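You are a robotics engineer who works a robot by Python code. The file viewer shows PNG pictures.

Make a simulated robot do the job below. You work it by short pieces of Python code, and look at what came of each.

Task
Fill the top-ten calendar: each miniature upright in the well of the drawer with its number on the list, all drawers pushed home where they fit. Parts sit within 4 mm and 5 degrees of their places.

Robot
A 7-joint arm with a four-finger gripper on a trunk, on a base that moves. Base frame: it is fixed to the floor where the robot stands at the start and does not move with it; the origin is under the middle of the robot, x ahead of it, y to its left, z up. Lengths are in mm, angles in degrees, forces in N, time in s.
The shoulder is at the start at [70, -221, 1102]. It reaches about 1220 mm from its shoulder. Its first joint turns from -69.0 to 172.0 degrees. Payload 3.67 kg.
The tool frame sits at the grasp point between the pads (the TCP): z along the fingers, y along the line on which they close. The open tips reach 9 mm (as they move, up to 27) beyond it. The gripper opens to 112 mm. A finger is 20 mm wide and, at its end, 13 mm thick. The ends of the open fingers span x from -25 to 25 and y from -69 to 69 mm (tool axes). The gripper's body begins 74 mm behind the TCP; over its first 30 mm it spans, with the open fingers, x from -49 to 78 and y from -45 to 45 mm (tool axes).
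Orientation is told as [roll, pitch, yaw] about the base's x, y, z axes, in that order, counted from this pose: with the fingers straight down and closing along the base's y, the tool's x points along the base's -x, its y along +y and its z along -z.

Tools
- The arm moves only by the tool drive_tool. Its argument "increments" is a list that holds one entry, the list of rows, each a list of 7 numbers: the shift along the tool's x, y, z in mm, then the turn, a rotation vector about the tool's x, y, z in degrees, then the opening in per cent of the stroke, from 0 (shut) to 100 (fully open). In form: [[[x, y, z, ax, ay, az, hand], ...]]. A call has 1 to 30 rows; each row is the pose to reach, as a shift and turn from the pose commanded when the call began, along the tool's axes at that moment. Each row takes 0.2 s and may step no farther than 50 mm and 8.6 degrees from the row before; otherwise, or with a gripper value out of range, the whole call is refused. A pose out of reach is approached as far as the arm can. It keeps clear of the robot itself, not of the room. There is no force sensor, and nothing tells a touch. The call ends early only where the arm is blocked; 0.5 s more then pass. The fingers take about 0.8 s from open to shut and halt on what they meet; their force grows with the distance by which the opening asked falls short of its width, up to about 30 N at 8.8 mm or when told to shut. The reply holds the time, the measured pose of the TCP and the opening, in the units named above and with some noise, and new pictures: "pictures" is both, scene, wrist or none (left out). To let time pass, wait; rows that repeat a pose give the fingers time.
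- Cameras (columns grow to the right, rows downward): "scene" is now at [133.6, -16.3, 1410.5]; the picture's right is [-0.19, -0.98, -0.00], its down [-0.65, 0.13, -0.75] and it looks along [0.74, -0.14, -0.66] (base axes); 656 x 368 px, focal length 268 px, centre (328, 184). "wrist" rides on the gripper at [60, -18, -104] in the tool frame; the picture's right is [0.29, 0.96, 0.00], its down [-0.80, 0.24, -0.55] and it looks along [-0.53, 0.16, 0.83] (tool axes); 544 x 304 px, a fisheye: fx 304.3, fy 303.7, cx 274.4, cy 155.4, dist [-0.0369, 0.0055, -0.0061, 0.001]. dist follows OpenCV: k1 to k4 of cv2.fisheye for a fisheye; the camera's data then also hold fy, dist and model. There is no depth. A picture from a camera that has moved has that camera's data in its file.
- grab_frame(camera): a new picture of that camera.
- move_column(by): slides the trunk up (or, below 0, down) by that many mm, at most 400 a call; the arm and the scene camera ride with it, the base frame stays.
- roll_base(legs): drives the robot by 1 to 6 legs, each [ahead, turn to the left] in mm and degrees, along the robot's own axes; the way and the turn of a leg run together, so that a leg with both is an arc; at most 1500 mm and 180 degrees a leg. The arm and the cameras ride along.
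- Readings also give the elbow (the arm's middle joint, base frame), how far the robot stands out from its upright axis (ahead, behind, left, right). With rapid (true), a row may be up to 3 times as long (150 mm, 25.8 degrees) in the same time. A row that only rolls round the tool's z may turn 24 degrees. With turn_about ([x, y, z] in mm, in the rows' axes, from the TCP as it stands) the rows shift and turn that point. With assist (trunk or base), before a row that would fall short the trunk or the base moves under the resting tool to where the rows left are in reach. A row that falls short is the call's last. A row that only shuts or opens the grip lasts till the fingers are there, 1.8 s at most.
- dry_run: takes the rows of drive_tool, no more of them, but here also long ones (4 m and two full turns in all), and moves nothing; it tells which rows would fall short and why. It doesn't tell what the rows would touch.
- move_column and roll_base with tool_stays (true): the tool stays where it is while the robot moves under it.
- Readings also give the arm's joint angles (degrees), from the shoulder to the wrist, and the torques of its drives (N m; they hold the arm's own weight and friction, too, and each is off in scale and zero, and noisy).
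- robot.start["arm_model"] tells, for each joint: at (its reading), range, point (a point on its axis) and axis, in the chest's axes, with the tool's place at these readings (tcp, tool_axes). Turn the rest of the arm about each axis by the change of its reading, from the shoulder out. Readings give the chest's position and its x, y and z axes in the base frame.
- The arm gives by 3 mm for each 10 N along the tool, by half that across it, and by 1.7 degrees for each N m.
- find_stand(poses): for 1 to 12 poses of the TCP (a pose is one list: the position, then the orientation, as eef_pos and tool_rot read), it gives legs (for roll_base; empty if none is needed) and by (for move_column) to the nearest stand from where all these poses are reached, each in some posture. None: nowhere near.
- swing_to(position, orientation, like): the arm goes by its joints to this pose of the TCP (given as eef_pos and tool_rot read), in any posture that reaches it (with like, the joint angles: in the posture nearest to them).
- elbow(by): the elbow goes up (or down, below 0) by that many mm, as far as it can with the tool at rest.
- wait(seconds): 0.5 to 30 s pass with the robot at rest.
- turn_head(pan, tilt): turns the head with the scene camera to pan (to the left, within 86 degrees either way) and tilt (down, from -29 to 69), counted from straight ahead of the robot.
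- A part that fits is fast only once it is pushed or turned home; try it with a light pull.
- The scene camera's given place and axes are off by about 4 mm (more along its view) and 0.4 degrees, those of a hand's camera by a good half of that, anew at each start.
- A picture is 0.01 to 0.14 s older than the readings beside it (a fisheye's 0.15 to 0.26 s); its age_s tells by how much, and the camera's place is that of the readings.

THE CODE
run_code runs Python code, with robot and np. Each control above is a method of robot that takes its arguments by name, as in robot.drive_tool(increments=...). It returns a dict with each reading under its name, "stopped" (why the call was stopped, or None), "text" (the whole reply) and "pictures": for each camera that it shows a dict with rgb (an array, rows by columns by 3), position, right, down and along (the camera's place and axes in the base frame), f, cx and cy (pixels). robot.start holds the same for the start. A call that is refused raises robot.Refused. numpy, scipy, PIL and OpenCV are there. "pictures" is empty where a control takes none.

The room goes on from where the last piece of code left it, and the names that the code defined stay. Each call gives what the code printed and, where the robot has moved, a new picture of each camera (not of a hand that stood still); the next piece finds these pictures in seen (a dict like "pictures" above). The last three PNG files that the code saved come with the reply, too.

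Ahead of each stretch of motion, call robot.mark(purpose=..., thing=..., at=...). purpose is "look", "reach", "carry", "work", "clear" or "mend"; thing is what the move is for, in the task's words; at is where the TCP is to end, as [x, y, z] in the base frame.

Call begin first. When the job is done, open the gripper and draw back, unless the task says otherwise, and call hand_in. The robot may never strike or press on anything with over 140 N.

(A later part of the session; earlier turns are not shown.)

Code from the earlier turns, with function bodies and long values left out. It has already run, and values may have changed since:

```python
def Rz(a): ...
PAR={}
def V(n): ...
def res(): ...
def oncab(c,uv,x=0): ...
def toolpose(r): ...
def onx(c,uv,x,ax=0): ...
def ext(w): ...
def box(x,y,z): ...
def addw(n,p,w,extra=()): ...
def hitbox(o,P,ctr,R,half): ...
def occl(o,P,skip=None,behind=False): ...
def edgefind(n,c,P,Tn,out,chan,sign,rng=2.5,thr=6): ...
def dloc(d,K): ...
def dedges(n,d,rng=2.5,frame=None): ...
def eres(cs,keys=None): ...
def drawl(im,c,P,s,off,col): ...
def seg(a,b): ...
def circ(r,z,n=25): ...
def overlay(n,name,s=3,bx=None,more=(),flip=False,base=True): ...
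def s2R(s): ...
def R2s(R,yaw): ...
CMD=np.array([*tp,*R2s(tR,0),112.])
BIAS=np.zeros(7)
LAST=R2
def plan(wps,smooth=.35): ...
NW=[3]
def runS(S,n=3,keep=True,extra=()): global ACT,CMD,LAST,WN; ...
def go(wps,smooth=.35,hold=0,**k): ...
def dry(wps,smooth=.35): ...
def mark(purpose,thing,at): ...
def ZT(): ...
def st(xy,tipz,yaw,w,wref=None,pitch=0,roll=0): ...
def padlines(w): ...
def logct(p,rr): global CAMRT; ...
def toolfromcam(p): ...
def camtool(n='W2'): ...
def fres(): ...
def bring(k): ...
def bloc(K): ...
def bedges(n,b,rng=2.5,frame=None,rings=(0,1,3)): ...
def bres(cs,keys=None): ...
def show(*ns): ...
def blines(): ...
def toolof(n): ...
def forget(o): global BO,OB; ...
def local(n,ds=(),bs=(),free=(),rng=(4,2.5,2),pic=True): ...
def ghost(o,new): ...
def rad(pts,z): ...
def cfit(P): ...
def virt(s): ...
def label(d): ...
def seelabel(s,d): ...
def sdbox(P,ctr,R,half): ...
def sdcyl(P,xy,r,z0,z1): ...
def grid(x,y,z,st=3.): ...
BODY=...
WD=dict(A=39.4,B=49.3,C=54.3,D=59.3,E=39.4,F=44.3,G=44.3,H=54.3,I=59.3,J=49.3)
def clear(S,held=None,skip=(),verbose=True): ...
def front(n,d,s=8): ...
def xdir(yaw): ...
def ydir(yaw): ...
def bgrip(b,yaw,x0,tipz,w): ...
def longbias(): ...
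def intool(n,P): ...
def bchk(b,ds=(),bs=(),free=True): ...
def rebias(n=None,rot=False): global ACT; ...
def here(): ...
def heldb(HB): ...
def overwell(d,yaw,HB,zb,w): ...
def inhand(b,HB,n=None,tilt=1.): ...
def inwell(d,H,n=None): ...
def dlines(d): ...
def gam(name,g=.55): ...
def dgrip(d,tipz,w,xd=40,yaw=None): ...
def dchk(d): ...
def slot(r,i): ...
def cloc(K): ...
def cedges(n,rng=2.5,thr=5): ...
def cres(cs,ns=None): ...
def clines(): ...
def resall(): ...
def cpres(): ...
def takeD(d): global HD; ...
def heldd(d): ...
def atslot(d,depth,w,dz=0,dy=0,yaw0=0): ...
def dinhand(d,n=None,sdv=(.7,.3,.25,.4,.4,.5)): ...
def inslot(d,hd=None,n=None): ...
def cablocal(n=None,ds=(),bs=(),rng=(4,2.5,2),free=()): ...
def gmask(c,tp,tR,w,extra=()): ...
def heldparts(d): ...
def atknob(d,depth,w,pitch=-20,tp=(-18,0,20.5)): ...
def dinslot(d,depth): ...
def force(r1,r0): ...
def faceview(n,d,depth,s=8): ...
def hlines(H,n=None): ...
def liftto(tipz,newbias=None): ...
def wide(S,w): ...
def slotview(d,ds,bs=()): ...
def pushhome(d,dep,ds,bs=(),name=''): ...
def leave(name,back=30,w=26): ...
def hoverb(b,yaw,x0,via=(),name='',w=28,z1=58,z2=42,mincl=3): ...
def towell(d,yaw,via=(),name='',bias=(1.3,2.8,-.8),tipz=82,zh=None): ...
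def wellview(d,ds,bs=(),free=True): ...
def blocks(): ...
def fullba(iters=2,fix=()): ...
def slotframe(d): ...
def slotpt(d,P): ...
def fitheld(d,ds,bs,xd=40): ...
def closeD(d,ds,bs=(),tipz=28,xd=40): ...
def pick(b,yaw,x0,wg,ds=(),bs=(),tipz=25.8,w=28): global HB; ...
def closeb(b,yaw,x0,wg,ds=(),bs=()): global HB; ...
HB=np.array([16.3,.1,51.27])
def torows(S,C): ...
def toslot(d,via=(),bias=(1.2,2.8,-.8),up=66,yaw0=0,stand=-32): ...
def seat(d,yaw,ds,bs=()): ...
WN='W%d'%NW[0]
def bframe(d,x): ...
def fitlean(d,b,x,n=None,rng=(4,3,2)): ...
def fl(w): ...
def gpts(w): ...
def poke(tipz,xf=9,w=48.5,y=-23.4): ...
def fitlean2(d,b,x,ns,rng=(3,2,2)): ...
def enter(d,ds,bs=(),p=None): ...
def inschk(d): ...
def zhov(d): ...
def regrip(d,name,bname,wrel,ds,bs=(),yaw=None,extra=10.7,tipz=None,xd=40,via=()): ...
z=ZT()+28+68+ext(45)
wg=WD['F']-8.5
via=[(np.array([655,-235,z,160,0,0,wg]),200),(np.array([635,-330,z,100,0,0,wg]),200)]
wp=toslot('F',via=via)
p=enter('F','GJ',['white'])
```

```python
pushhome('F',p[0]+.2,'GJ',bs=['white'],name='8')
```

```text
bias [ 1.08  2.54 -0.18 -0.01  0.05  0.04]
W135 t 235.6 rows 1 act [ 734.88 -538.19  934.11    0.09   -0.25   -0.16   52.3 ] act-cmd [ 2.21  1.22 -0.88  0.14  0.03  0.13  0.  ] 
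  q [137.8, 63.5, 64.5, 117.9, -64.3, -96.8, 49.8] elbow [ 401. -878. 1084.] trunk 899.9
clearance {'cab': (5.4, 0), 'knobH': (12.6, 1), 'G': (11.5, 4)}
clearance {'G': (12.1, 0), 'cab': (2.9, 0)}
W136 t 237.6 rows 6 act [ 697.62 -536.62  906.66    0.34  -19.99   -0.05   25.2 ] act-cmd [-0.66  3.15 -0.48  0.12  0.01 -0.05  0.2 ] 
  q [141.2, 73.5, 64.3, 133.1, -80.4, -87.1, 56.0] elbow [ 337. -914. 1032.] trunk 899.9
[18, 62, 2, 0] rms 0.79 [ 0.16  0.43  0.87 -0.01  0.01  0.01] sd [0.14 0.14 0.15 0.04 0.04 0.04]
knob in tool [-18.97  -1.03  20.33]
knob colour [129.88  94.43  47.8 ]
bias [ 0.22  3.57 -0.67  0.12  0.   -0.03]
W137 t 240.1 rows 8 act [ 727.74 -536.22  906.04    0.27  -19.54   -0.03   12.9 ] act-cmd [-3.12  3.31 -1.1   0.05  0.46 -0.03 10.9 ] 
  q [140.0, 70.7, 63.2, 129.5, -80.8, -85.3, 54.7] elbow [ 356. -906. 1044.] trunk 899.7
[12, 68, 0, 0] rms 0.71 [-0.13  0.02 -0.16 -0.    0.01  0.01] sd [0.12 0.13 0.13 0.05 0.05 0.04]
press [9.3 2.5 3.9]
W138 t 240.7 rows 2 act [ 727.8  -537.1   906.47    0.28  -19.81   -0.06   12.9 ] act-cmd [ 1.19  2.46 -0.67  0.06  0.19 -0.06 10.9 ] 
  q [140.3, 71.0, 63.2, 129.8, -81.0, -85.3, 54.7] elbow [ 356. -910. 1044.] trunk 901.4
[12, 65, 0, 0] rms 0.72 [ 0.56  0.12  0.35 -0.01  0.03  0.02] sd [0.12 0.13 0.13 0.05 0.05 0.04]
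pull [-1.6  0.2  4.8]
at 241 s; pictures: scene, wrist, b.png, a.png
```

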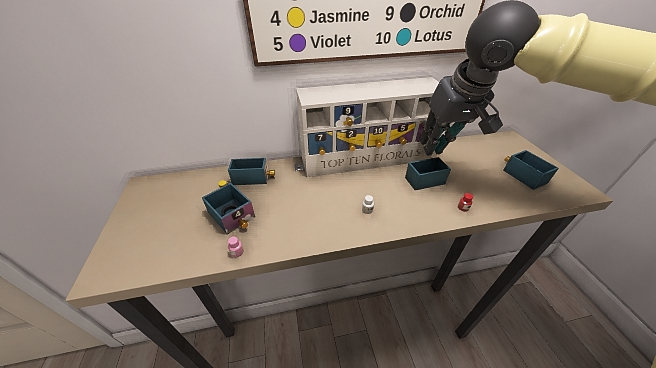

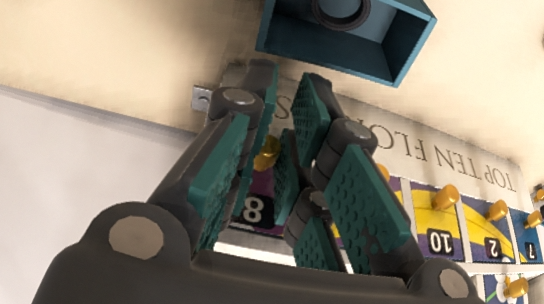

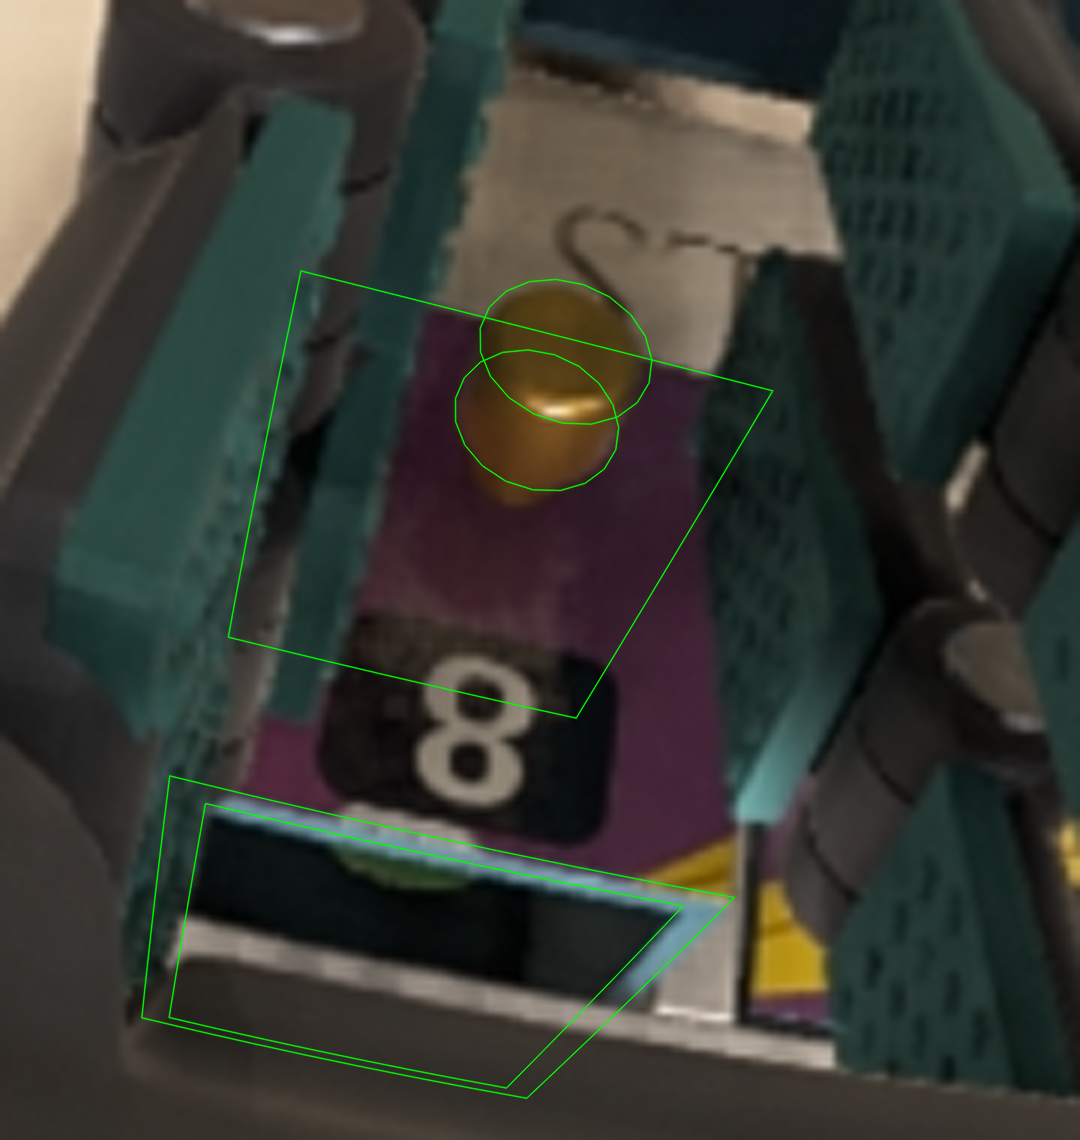

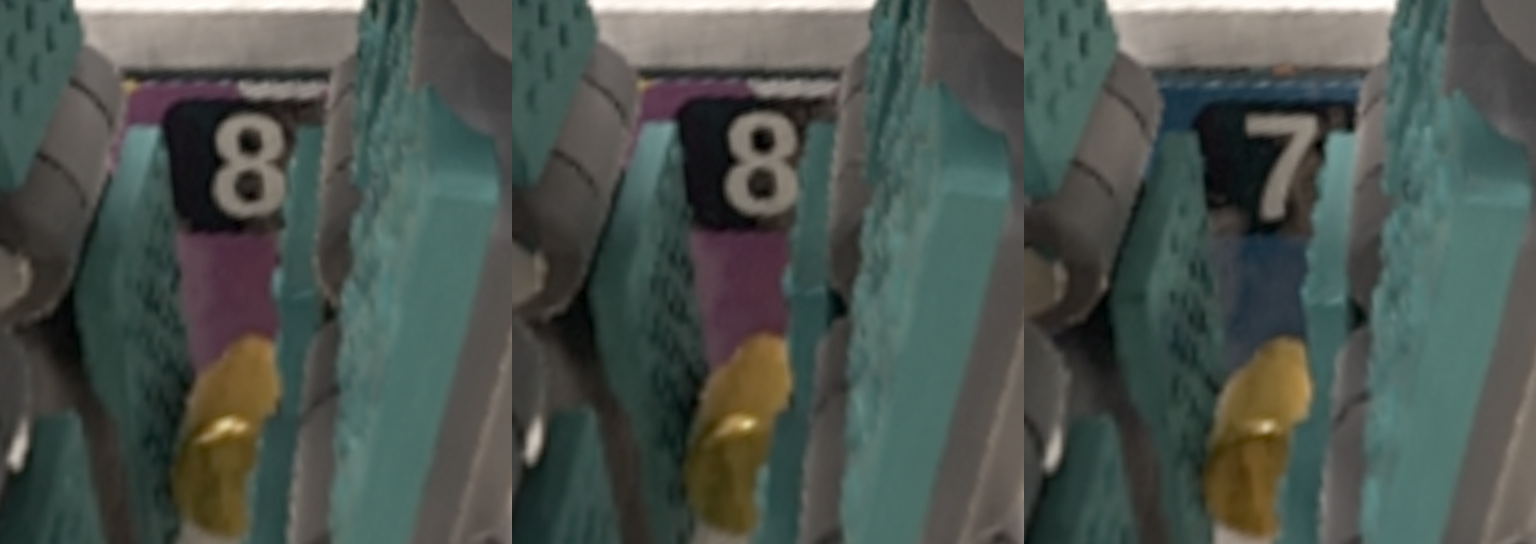

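```python
for yaw,x0 in ((4.3,20),(4.3,-20),(184.3,20)):
    print(yaw,x0,clear(overwell('G',yaw,np.array([x0,0,51.3]),3.3,24)-BIAS,verbose=False))
for ex in (10.7,8): print('regrip',ex,clear(np.array([dgrip('G',z,WD['G']+ex,40,94) for z in (52,45,35,22)])-BIAS,verbose=False))
print('lift',clear(np.array([dgrip('G',z,WD['G']+1,40,94) for z in (22,40,60,80,100)])-BIAS,verbose=False))
print(np.unique(BODY[:,2]).round()); 
for z in np.unique(BODY[:,2])[::3]: Q=BODY[BODY[:,2]==z]; print(z,Q.min(0),Q.max(0))
```

```text
4.3 20 {'G': (2.8, 0), 'cab': (-4.7, 0), 'knobH': (4.7, 0), 'knobF': (0.8, 0)}
4.3 -20 {'G': (2.8, 0)}
184.3 20 {'G': (2.8, 0), 'cab': (6.0, 0)}
regrip 10.7 {'G': (5.1, 3), 'cab': (13.9, 3), 'knobF': (-2.0, 1), 'table': (22.9, 3)}
regrip 8 {'G': (3.7, 1), 'cab': (13.9, 0), 'knobF': (-0.7, 1), 'table': (22.6, 3)}
lift {'G': (0.2, 0), 'cab': (13.9, 0), 'knobF': (2.5, 1), 'table': (22.1, 0)}
[-270. -254. -238. -222. -206. -190. -178. -165. -152. -140. -131. -125. -121. -118. -112. -110. -103. -102.  -96.  -93.  -89.  -83.  -81.  -74.]
-270.0 [ -48.  -48. -270.] [  48.   48. -270.]
-222.0 [ -48.  -48. -222.] [  48.   48. -222.]
-177.5 [ -40.   -40.  -177.5] [  40.    40.  -177.5]
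-140.0 [ -49.  -50. -140.] [  45.   50. -140.]
-121.14285714285714 [ -49.    -50.   -121.14] [  45.     50.   -121.14]
-110.42857142857143 [  45.    -36.   -110.43] [  80.     25.   -110.43]
-95.85714285714286 [ 45.   -36.   -95.86] [ 80.    25.   -95.86]
-83.42857142857143 [-49.   -50.   -83.43] [ 45.    50.   -83.43]
at 241 s; pictures: none, as the robot has not moved
```

```python
b=leave('8')
hoverb('red',4,-20.3,via=[(b,100),(st([625,-550],66,3,28,15,pitch=-6),150)],name='Rose miniature (red), no. 3')
bchk('red',ds='GJ',bs=['white']); overlay(WN,'b.png',3)
```

```text
bias [ 1.37  3.14 -0.84  0.06  0.19 -0.02]
W139 t 241.4 rows 1 act [ 726.64 -537.21  907.15    0.18  -19.96    0.07   25.9 ] act-cmd [ 0.02  2.35  0.01 -0.04  0.04  0.07 -0.1 ] 
  q [140.3, 71.0, 63.2, 129.8, -81.0, -85.3, 54.7] elbow [ 353. -908. 1043.] trunk 901.5
clearance {'G': (12.2, 0), 'cab': (5.5, 0), 'knobH': (22.7, 0), 'knobF': (5.3, 0), 'red': (11.3, 8)}
clearance {'red': (5.5, 0)}
9 rows
every row is in reach
W140 t 243.8 rows 9 act [ 579.77 -559.17  888.48    4.29    0.07   -0.17   27.5 ] act-cmd [-0.12  0.66 -0.29  0.39  0.07 -0.17 -0.5 ] 
  q [144.9, 79.4, 63.3, 137.4, -63.5, -101.7, 52.8] elbow [ 301. -930.  996.] trunk 902.4
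[[25, 62, 35, 25]] rms 0.45 {'pW140': array([ 0.68,  1.24,  1.65, -0.04,  0.01,  0.02]), 'bred': array([ 601.39, -555.17])}
red moved [0.04 0.1 ] cap top in tool [-20.14   1.22  35.01] tips z 41.89712638685285
at 244 s; pictures: scene, wrist, b.png
```

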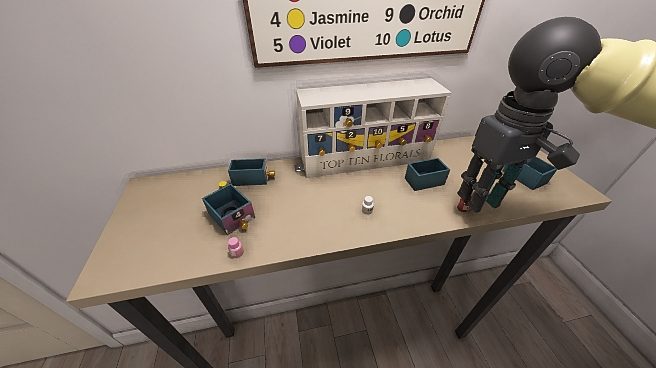

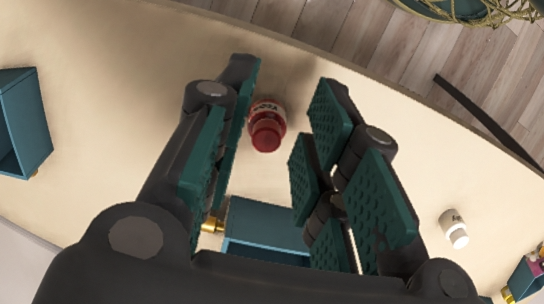

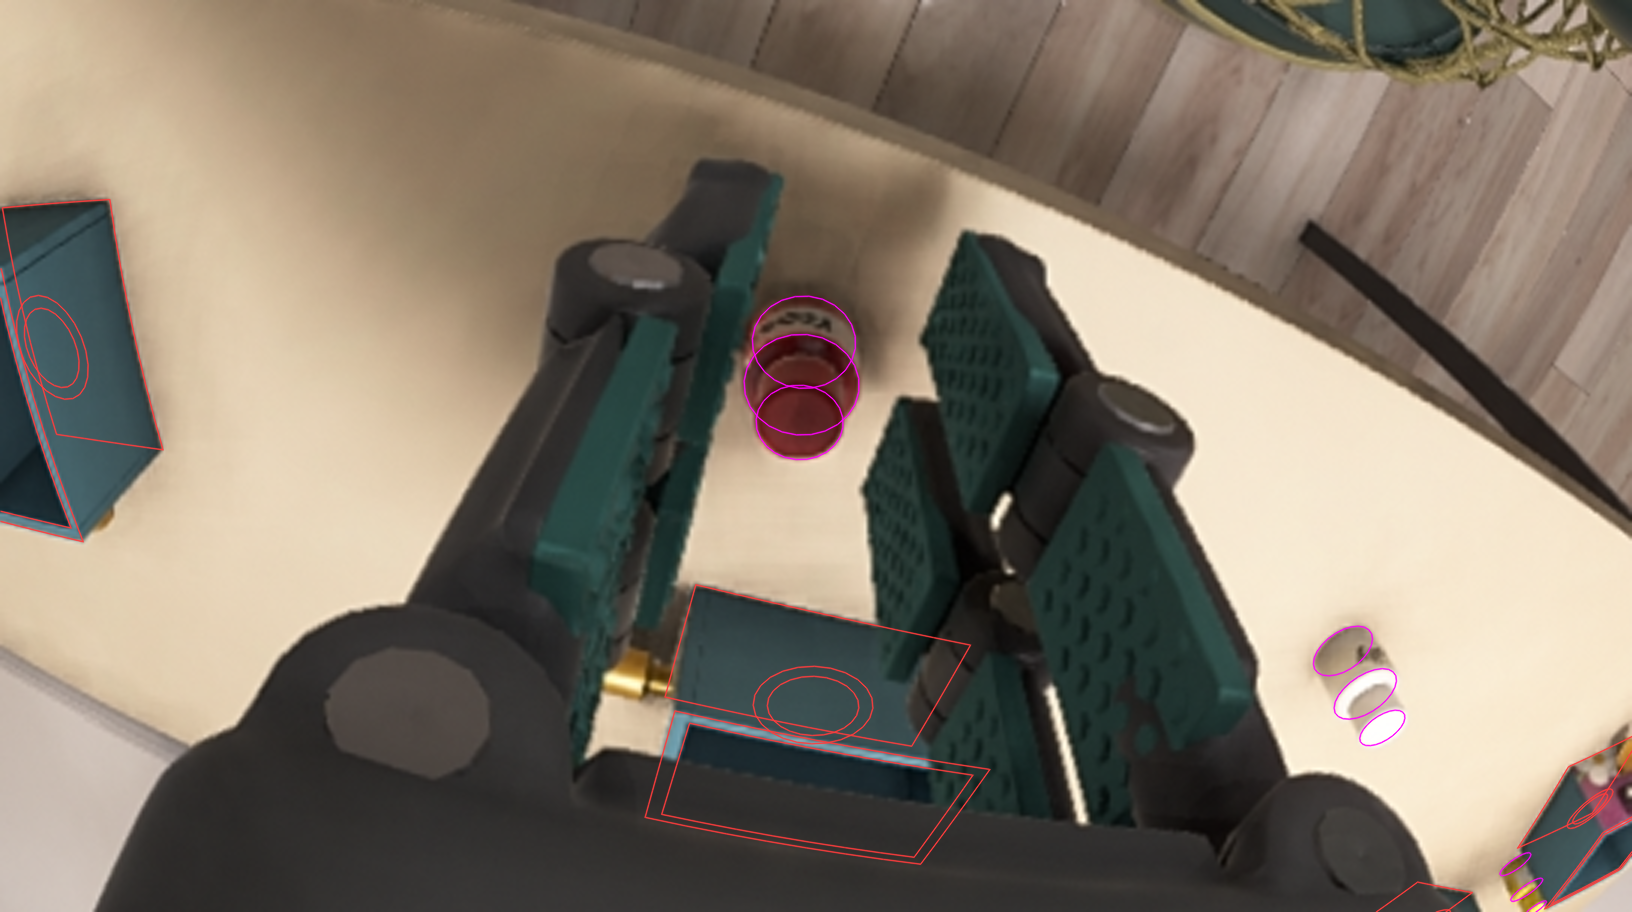

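```python
pick('red',4,-20.3,7,ds='GJ',bs=['white'])
overlay(WN,'a.png',9,(210,80,330,200),more=hlines(HB),base=False); gam('a.png',.6)
```

```text
bias [ 1.51  2.03 -0.94  0.38  0.03 -0.14]
W141 t 244.9 rows 4 act [ 581.51 -557.01  870.67    4.29    0.08   -0.16   27.5 ] act-cmd [ 1.88  1.61 -2.01  0.39  0.08 -0.16 -0.5 ] 
  q [143.9, 79.8, 62.2, 138.4, -65.1, -100.4, 53.0] elbow [ 298. -933.  996.] trunk 902.4
[[7, 35, 41, 25]] rms 0.43 {'pW141': array([ 0.77,  1.25, -0.84, -0.06, -0.05, -0.01]), 'bred': array([ 601.39, -555.19])}
red moved [ 0.   -0.02] cap top in tool [-19.51  -0.44  19.31] tips z 26.182719506993408
bias [ 2.28  2.47 -0.56  0.36  0.01 -0.18]
W142 t 245.7 rows 2 act [ 581.59 -556.45  870.97    3.7     0.11   -0.03   16.1 ] act-cmd [ 1.97  2.17 -1.7  -0.2   0.11 -0.03  9.1 ] 
  q [143.9, 79.9, 62.1, 138.4, -65.2, -100.4, 53.5] elbow [ 298. -932.  993.] trunk 902.4
[[4, 36, 28]] rms 0.46 {'pW142': array([-0.17,  0.37,  0.33,  0.  , -0.03, -0.08])}
in hand 15 grip xy, tilt [-19.84   0.13  -0.13   0.02] bottom [-19.83   0.2   51.97] rms 0.47
HB [-19.83   0.35  51.97]
at 246 s; pictures: scene, wrist, b.png, a.png
```

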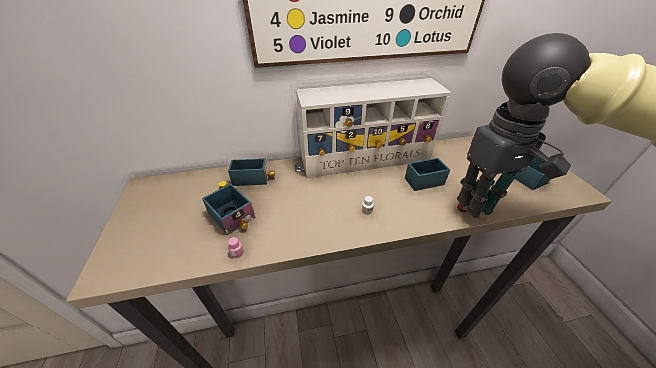

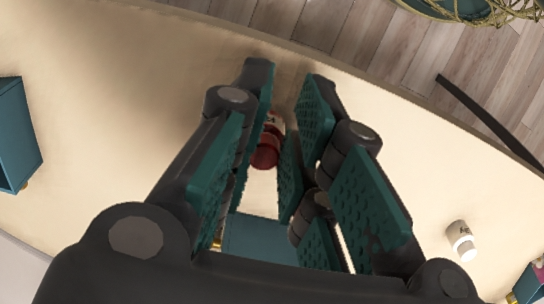

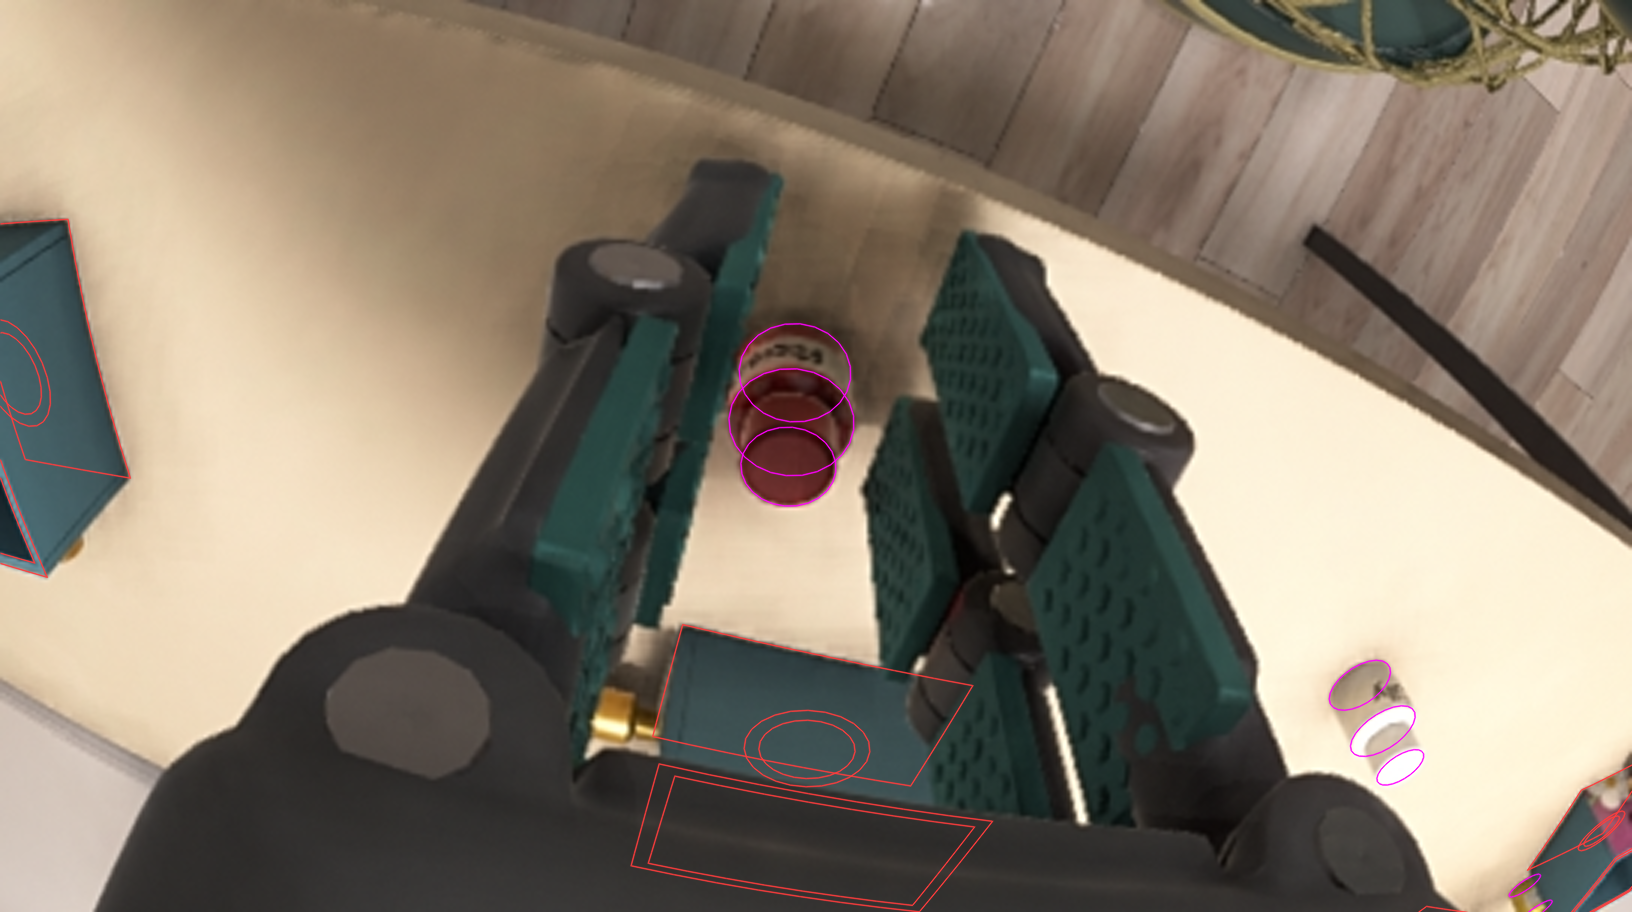

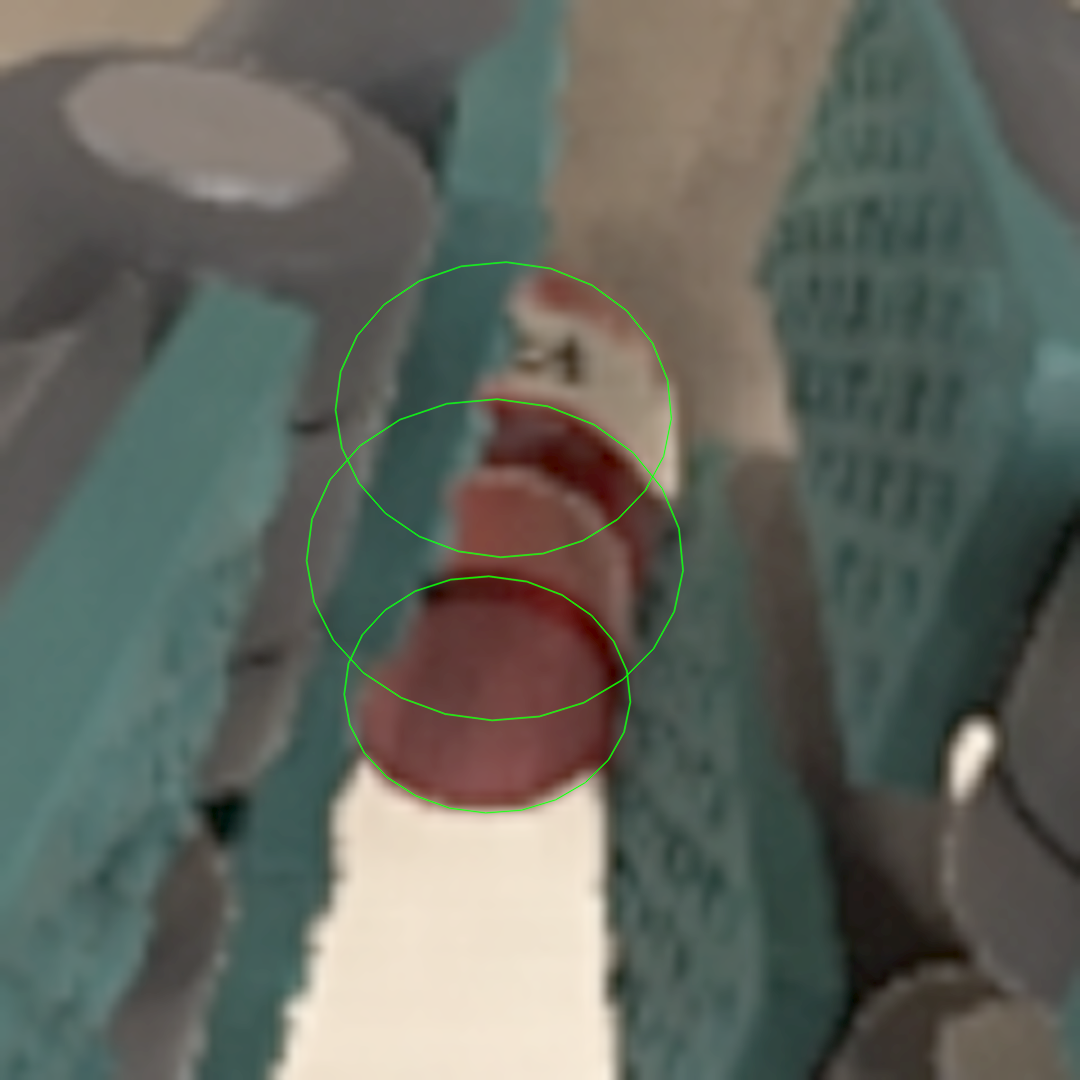

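```python
HB[:2]=[-19.7,.2]
towell('G',4.3,name='Rose miniature (red) to the well of drawer 3',bias=(1.6,2.6,-1.0),tipz=76,zh=zhov('G'))
cablocal(ds='GJ',bs=['white']); wellview('G','J',['white']); overlay(WN,'b.png',3,more=clines())
```

```text
bias [ 2.5   2.12 -1.77 -0.14  0.09 -0.1 ]
clearance {'table': (8.6, 0), 'G': (4.0, 8)}
clearance {'G': (2.5, 0)}
9 rows
every row is in reach
W143 t 247.9 rows 9 act [ 673.48 -518.75  890.48    4.21    0.01   -0.02   16.1 ] act-cmd [ 1.5   3.97 -1.71  0.01  0.01 -0.02  9.1 ] 
  q [138.2, 67.6, 63.5, 128.1, -65.1, -94.4, 51.8] elbow [ 378. -897. 1062.] trunk 900.7
[0, 10, 7, 43] rms 0.67 [-0.07  0.19 -1.18  0.01 -0.03 -0.  ] sd [0.21 0.16 0.16 0.05 0.04 0.03]
[[10, 7, 43]] rms 0.61 {'pW143': array([-0.08,  0.18, -1.19,  0.01, -0.03,  0.  ]), 'dG': array([ 693.21, -518.69,  -85.75])}
bottle bottom rel. well [-1.04 -0.45 20.07] yaw [89.94  0.01 -0.05]
at 248 s; pictures: scene, wrist, a.png, b.png
```

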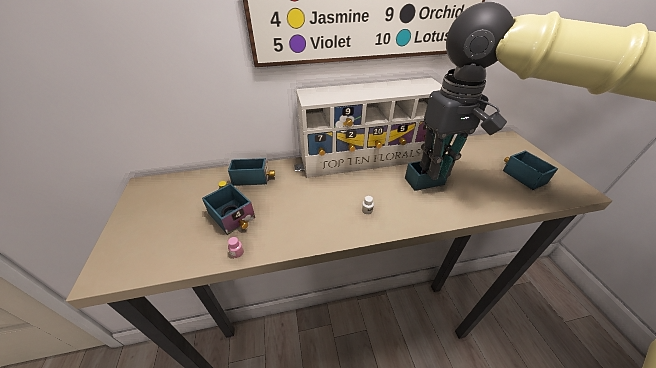

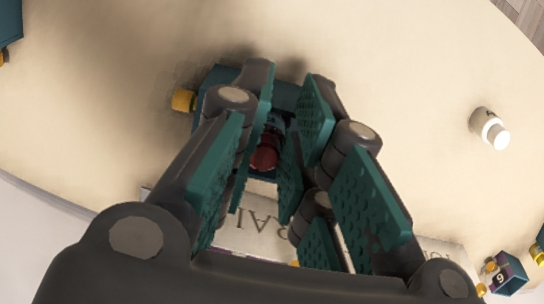

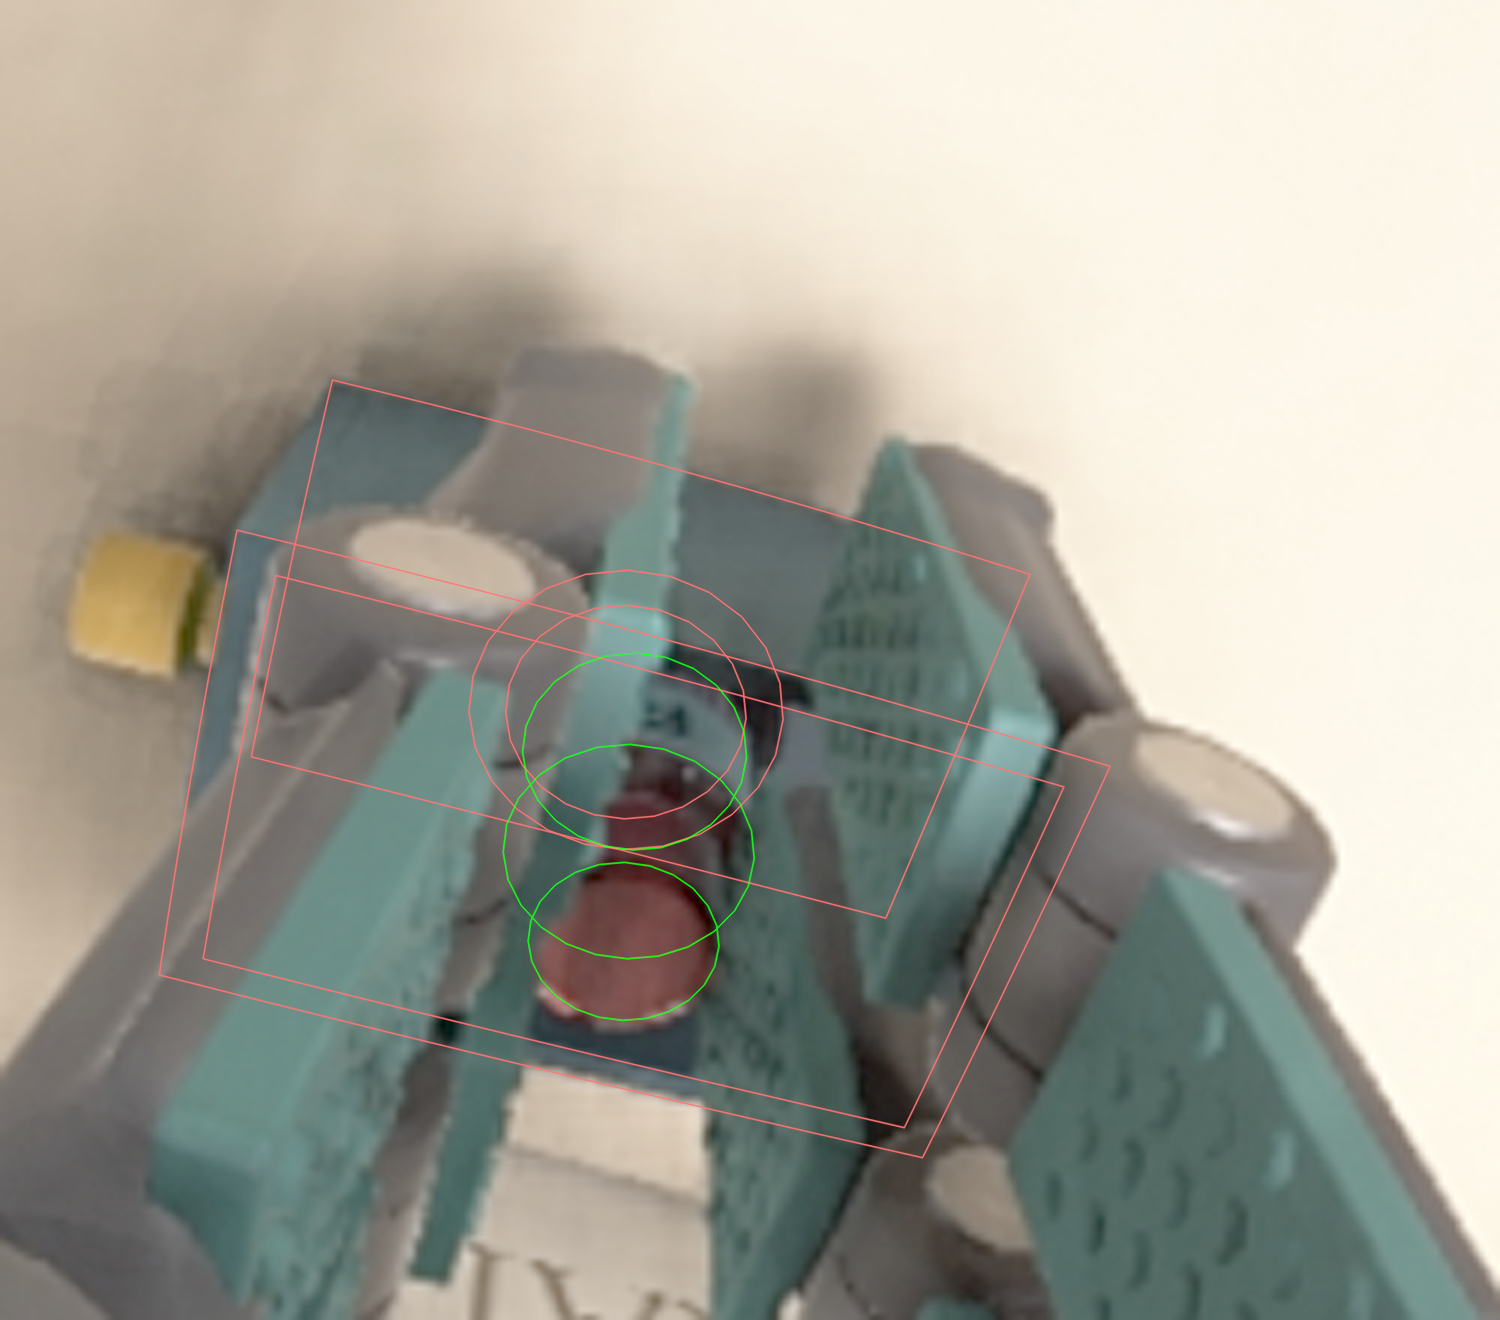

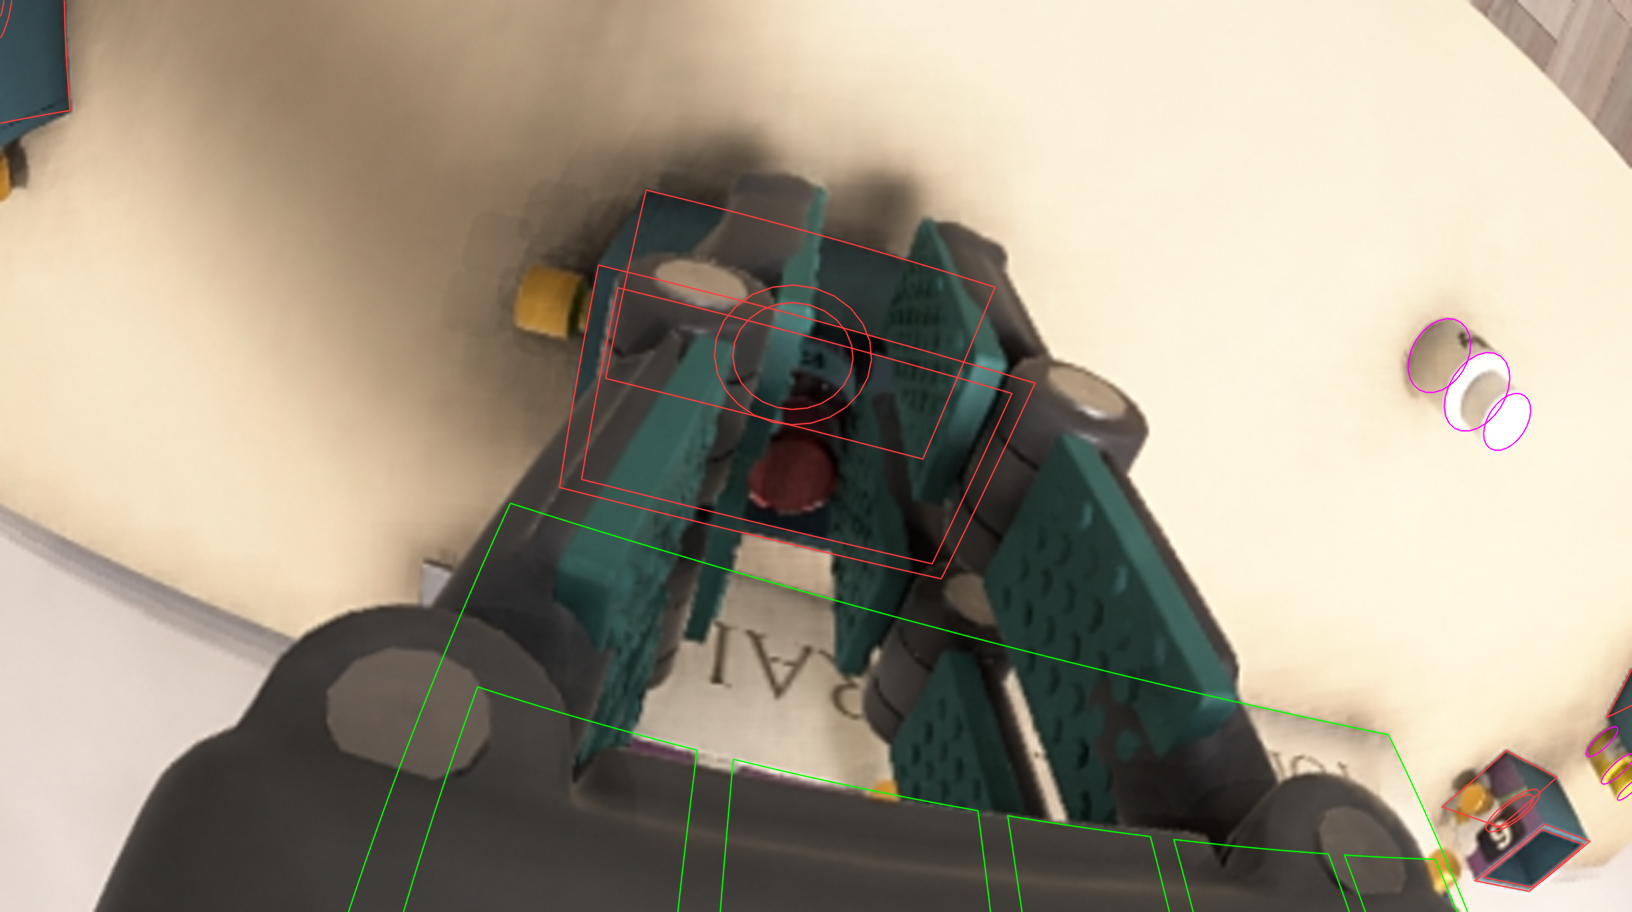

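```python
def seat(d,yaw,ds,bs=()):
    p=inwell(d,HB); w=CMD[6]
    for it in range(4):
        if np.hypot(*p[:2])<1.2 and p[2]<21: break
        if it==3: raise RuntimeError('not aligned')
        rebias(); t=overwell(d,yaw,HB,15.5,w); h=here()
        if p[2]<21: t[2]=h[2]; t[:2]=h[:2]+.85*(t[:2]-h[:2])
        go([(t,15 if p[2]<21 else 40)],smooth=.2,extra=[heldb(HB)]); p=wellview(d,ds,bs)
    rebias(); BIAS[2]=np.clip(BIAS[2],-1.6,.3); r0=LAST; t=overwell(d,yaw,HB,2.8,w); h=here(); t[:2]=h[:2]+.7*(t[:2]-h[:2]); m=t.copy(); m[2]=h[2]-2
    go([(m,28),(t,28)],smooth=.2,extra=[heldb(HB)]); ghost(d,d+'3'+str(NW[0])); p=wellview(d,ds,bs); F=force(LAST,r0); print('force',F)
    if p[2]>6.3: raise RuntimeError('not down')
seat('G',4.3,'JE',['white'])
```

```text
bottle bottom rel. well [-1.04 -0.45 20.07] yaw [89.94  0.01 -0.05]
bias [ 1.07  3.64 -0.63 -0.01  0.01 -0.05]
W144 t 249.1 rows 5 act [ 673.91 -520.31  874.23    4.24   -0.09    0.1    16.1 ] act-cmd [ 1.57  3.18 -0.7   0.04 -0.09  0.1   9.1 ] 
  q [137.4, 68.1, 62.4, 128.9, -66.6, -93.0, 51.8] elbow [ 379. -897. 1058.] trunk 900.7
[[7, 5, 69, 45]] rms 0.58 {'pW144': array([ 0.58,  0.83, -0.96,  0.08, -0.06, -0.04]), 'dG': array([ 693.09, -519.17,  -86.14])}
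bottle bottom rel. well [-0.74  0.39  3.91] yaw [90.39 -0.03  0.01]
force [ 0.7 -0.9 -5.8]
at 249 s; pictures: scene, wrist, a.png
```

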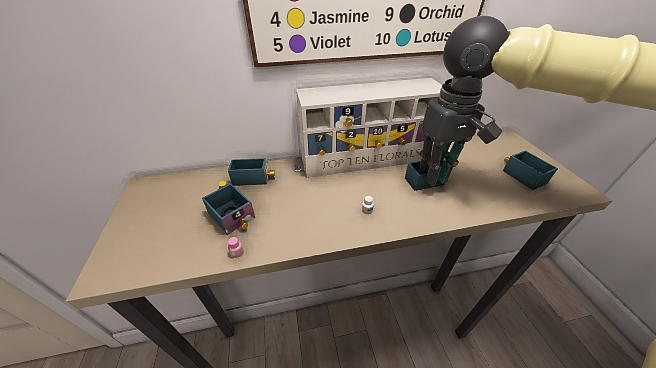

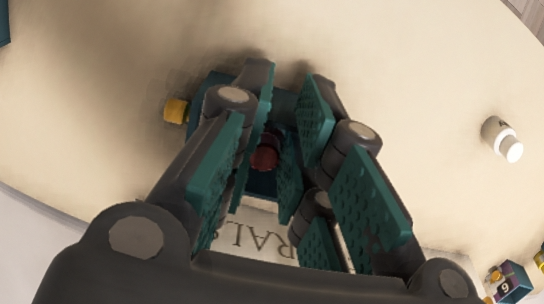

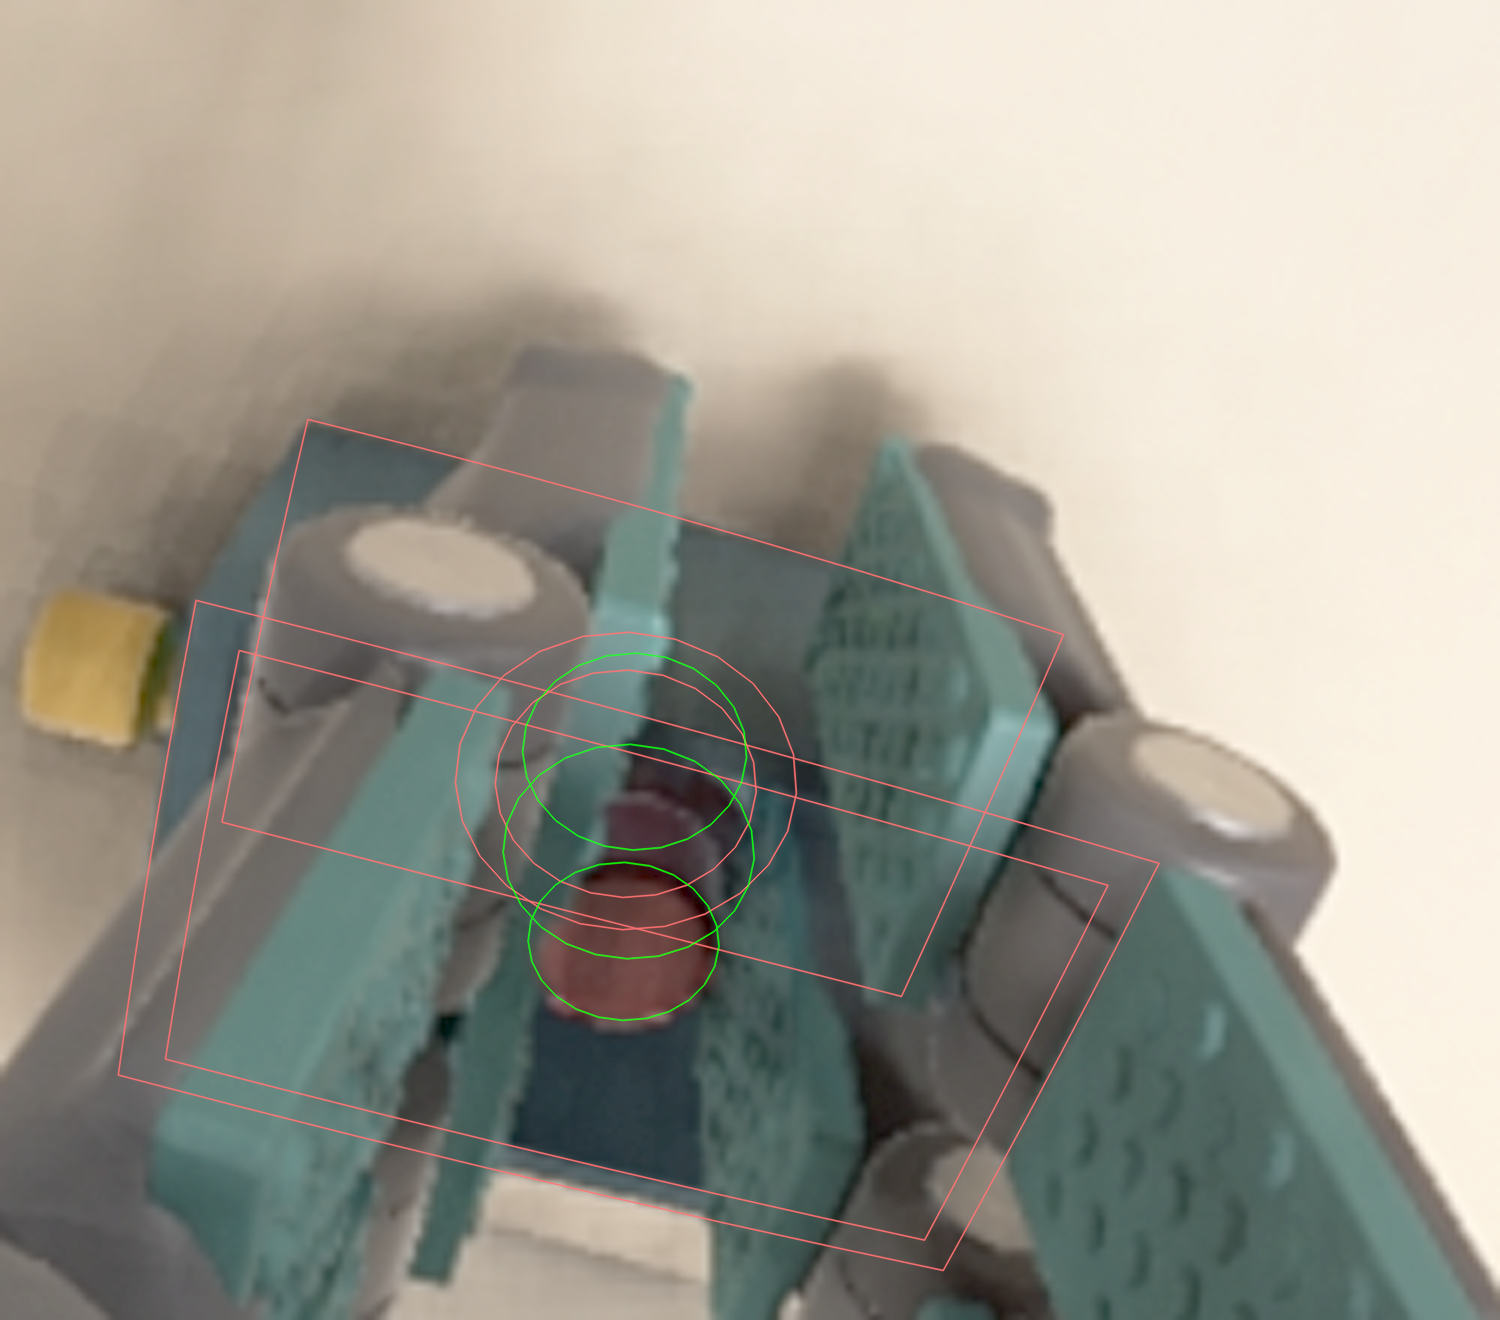

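```python
rebias(); a=here(); a[2]+=2.2; u=-(Rz(V('dG')[2])@[0,1,0]); t=a.copy(); t[:3]+=17*u
mark('work','drawer 3: slide it away from the calendar to make room for the hand',t)
r0=LAST; ghost('G','G5x'); c0=V('dG').copy()
go([(a,25),(t,45)],smooth=.2,extra=[heldb(HB)]); print(force(LAST,r0))
local(WN,ds='JE',bs=['white']); tp,tR=toolof(WN); PAR['dG'][0][:2]=(tp+tR@HB)[:2]-u[:2]*1.0; print(c0,V('dG'))
overlay(WN,'a.png',6,(160,0,410,220),more=hlines(HB)); gam('a.png',.55)
```

```text
bias [ 1.41  3.62  0.47  0.05 -0.03  0.01]
W145 t 250.2 rows 4 act [ 657.   -523.16  876.18    4.12   -0.06    0.05   16.1 ] act-cmd [ 1.62  1.48 -0.94 -0.08 -0.06  0.05  9.1 ] 
  q [138.7, 69.6, 62.3, 130.8, -66.1, -94.0, 52.5] elbow [ 366. -906. 1049.] trunk 900.6
[-1.   0.9  3.7]
[[8, 53, 47]] rms 0.61 {'pW145': array([-0.09,  0.99,  0.49,  0.02, -0.04, -0.08])}
[ 693.09 -519.17  -86.14] [ 678.76 -521.27  -86.14]
at 250 s; pictures: scene, wrist, a.png
```

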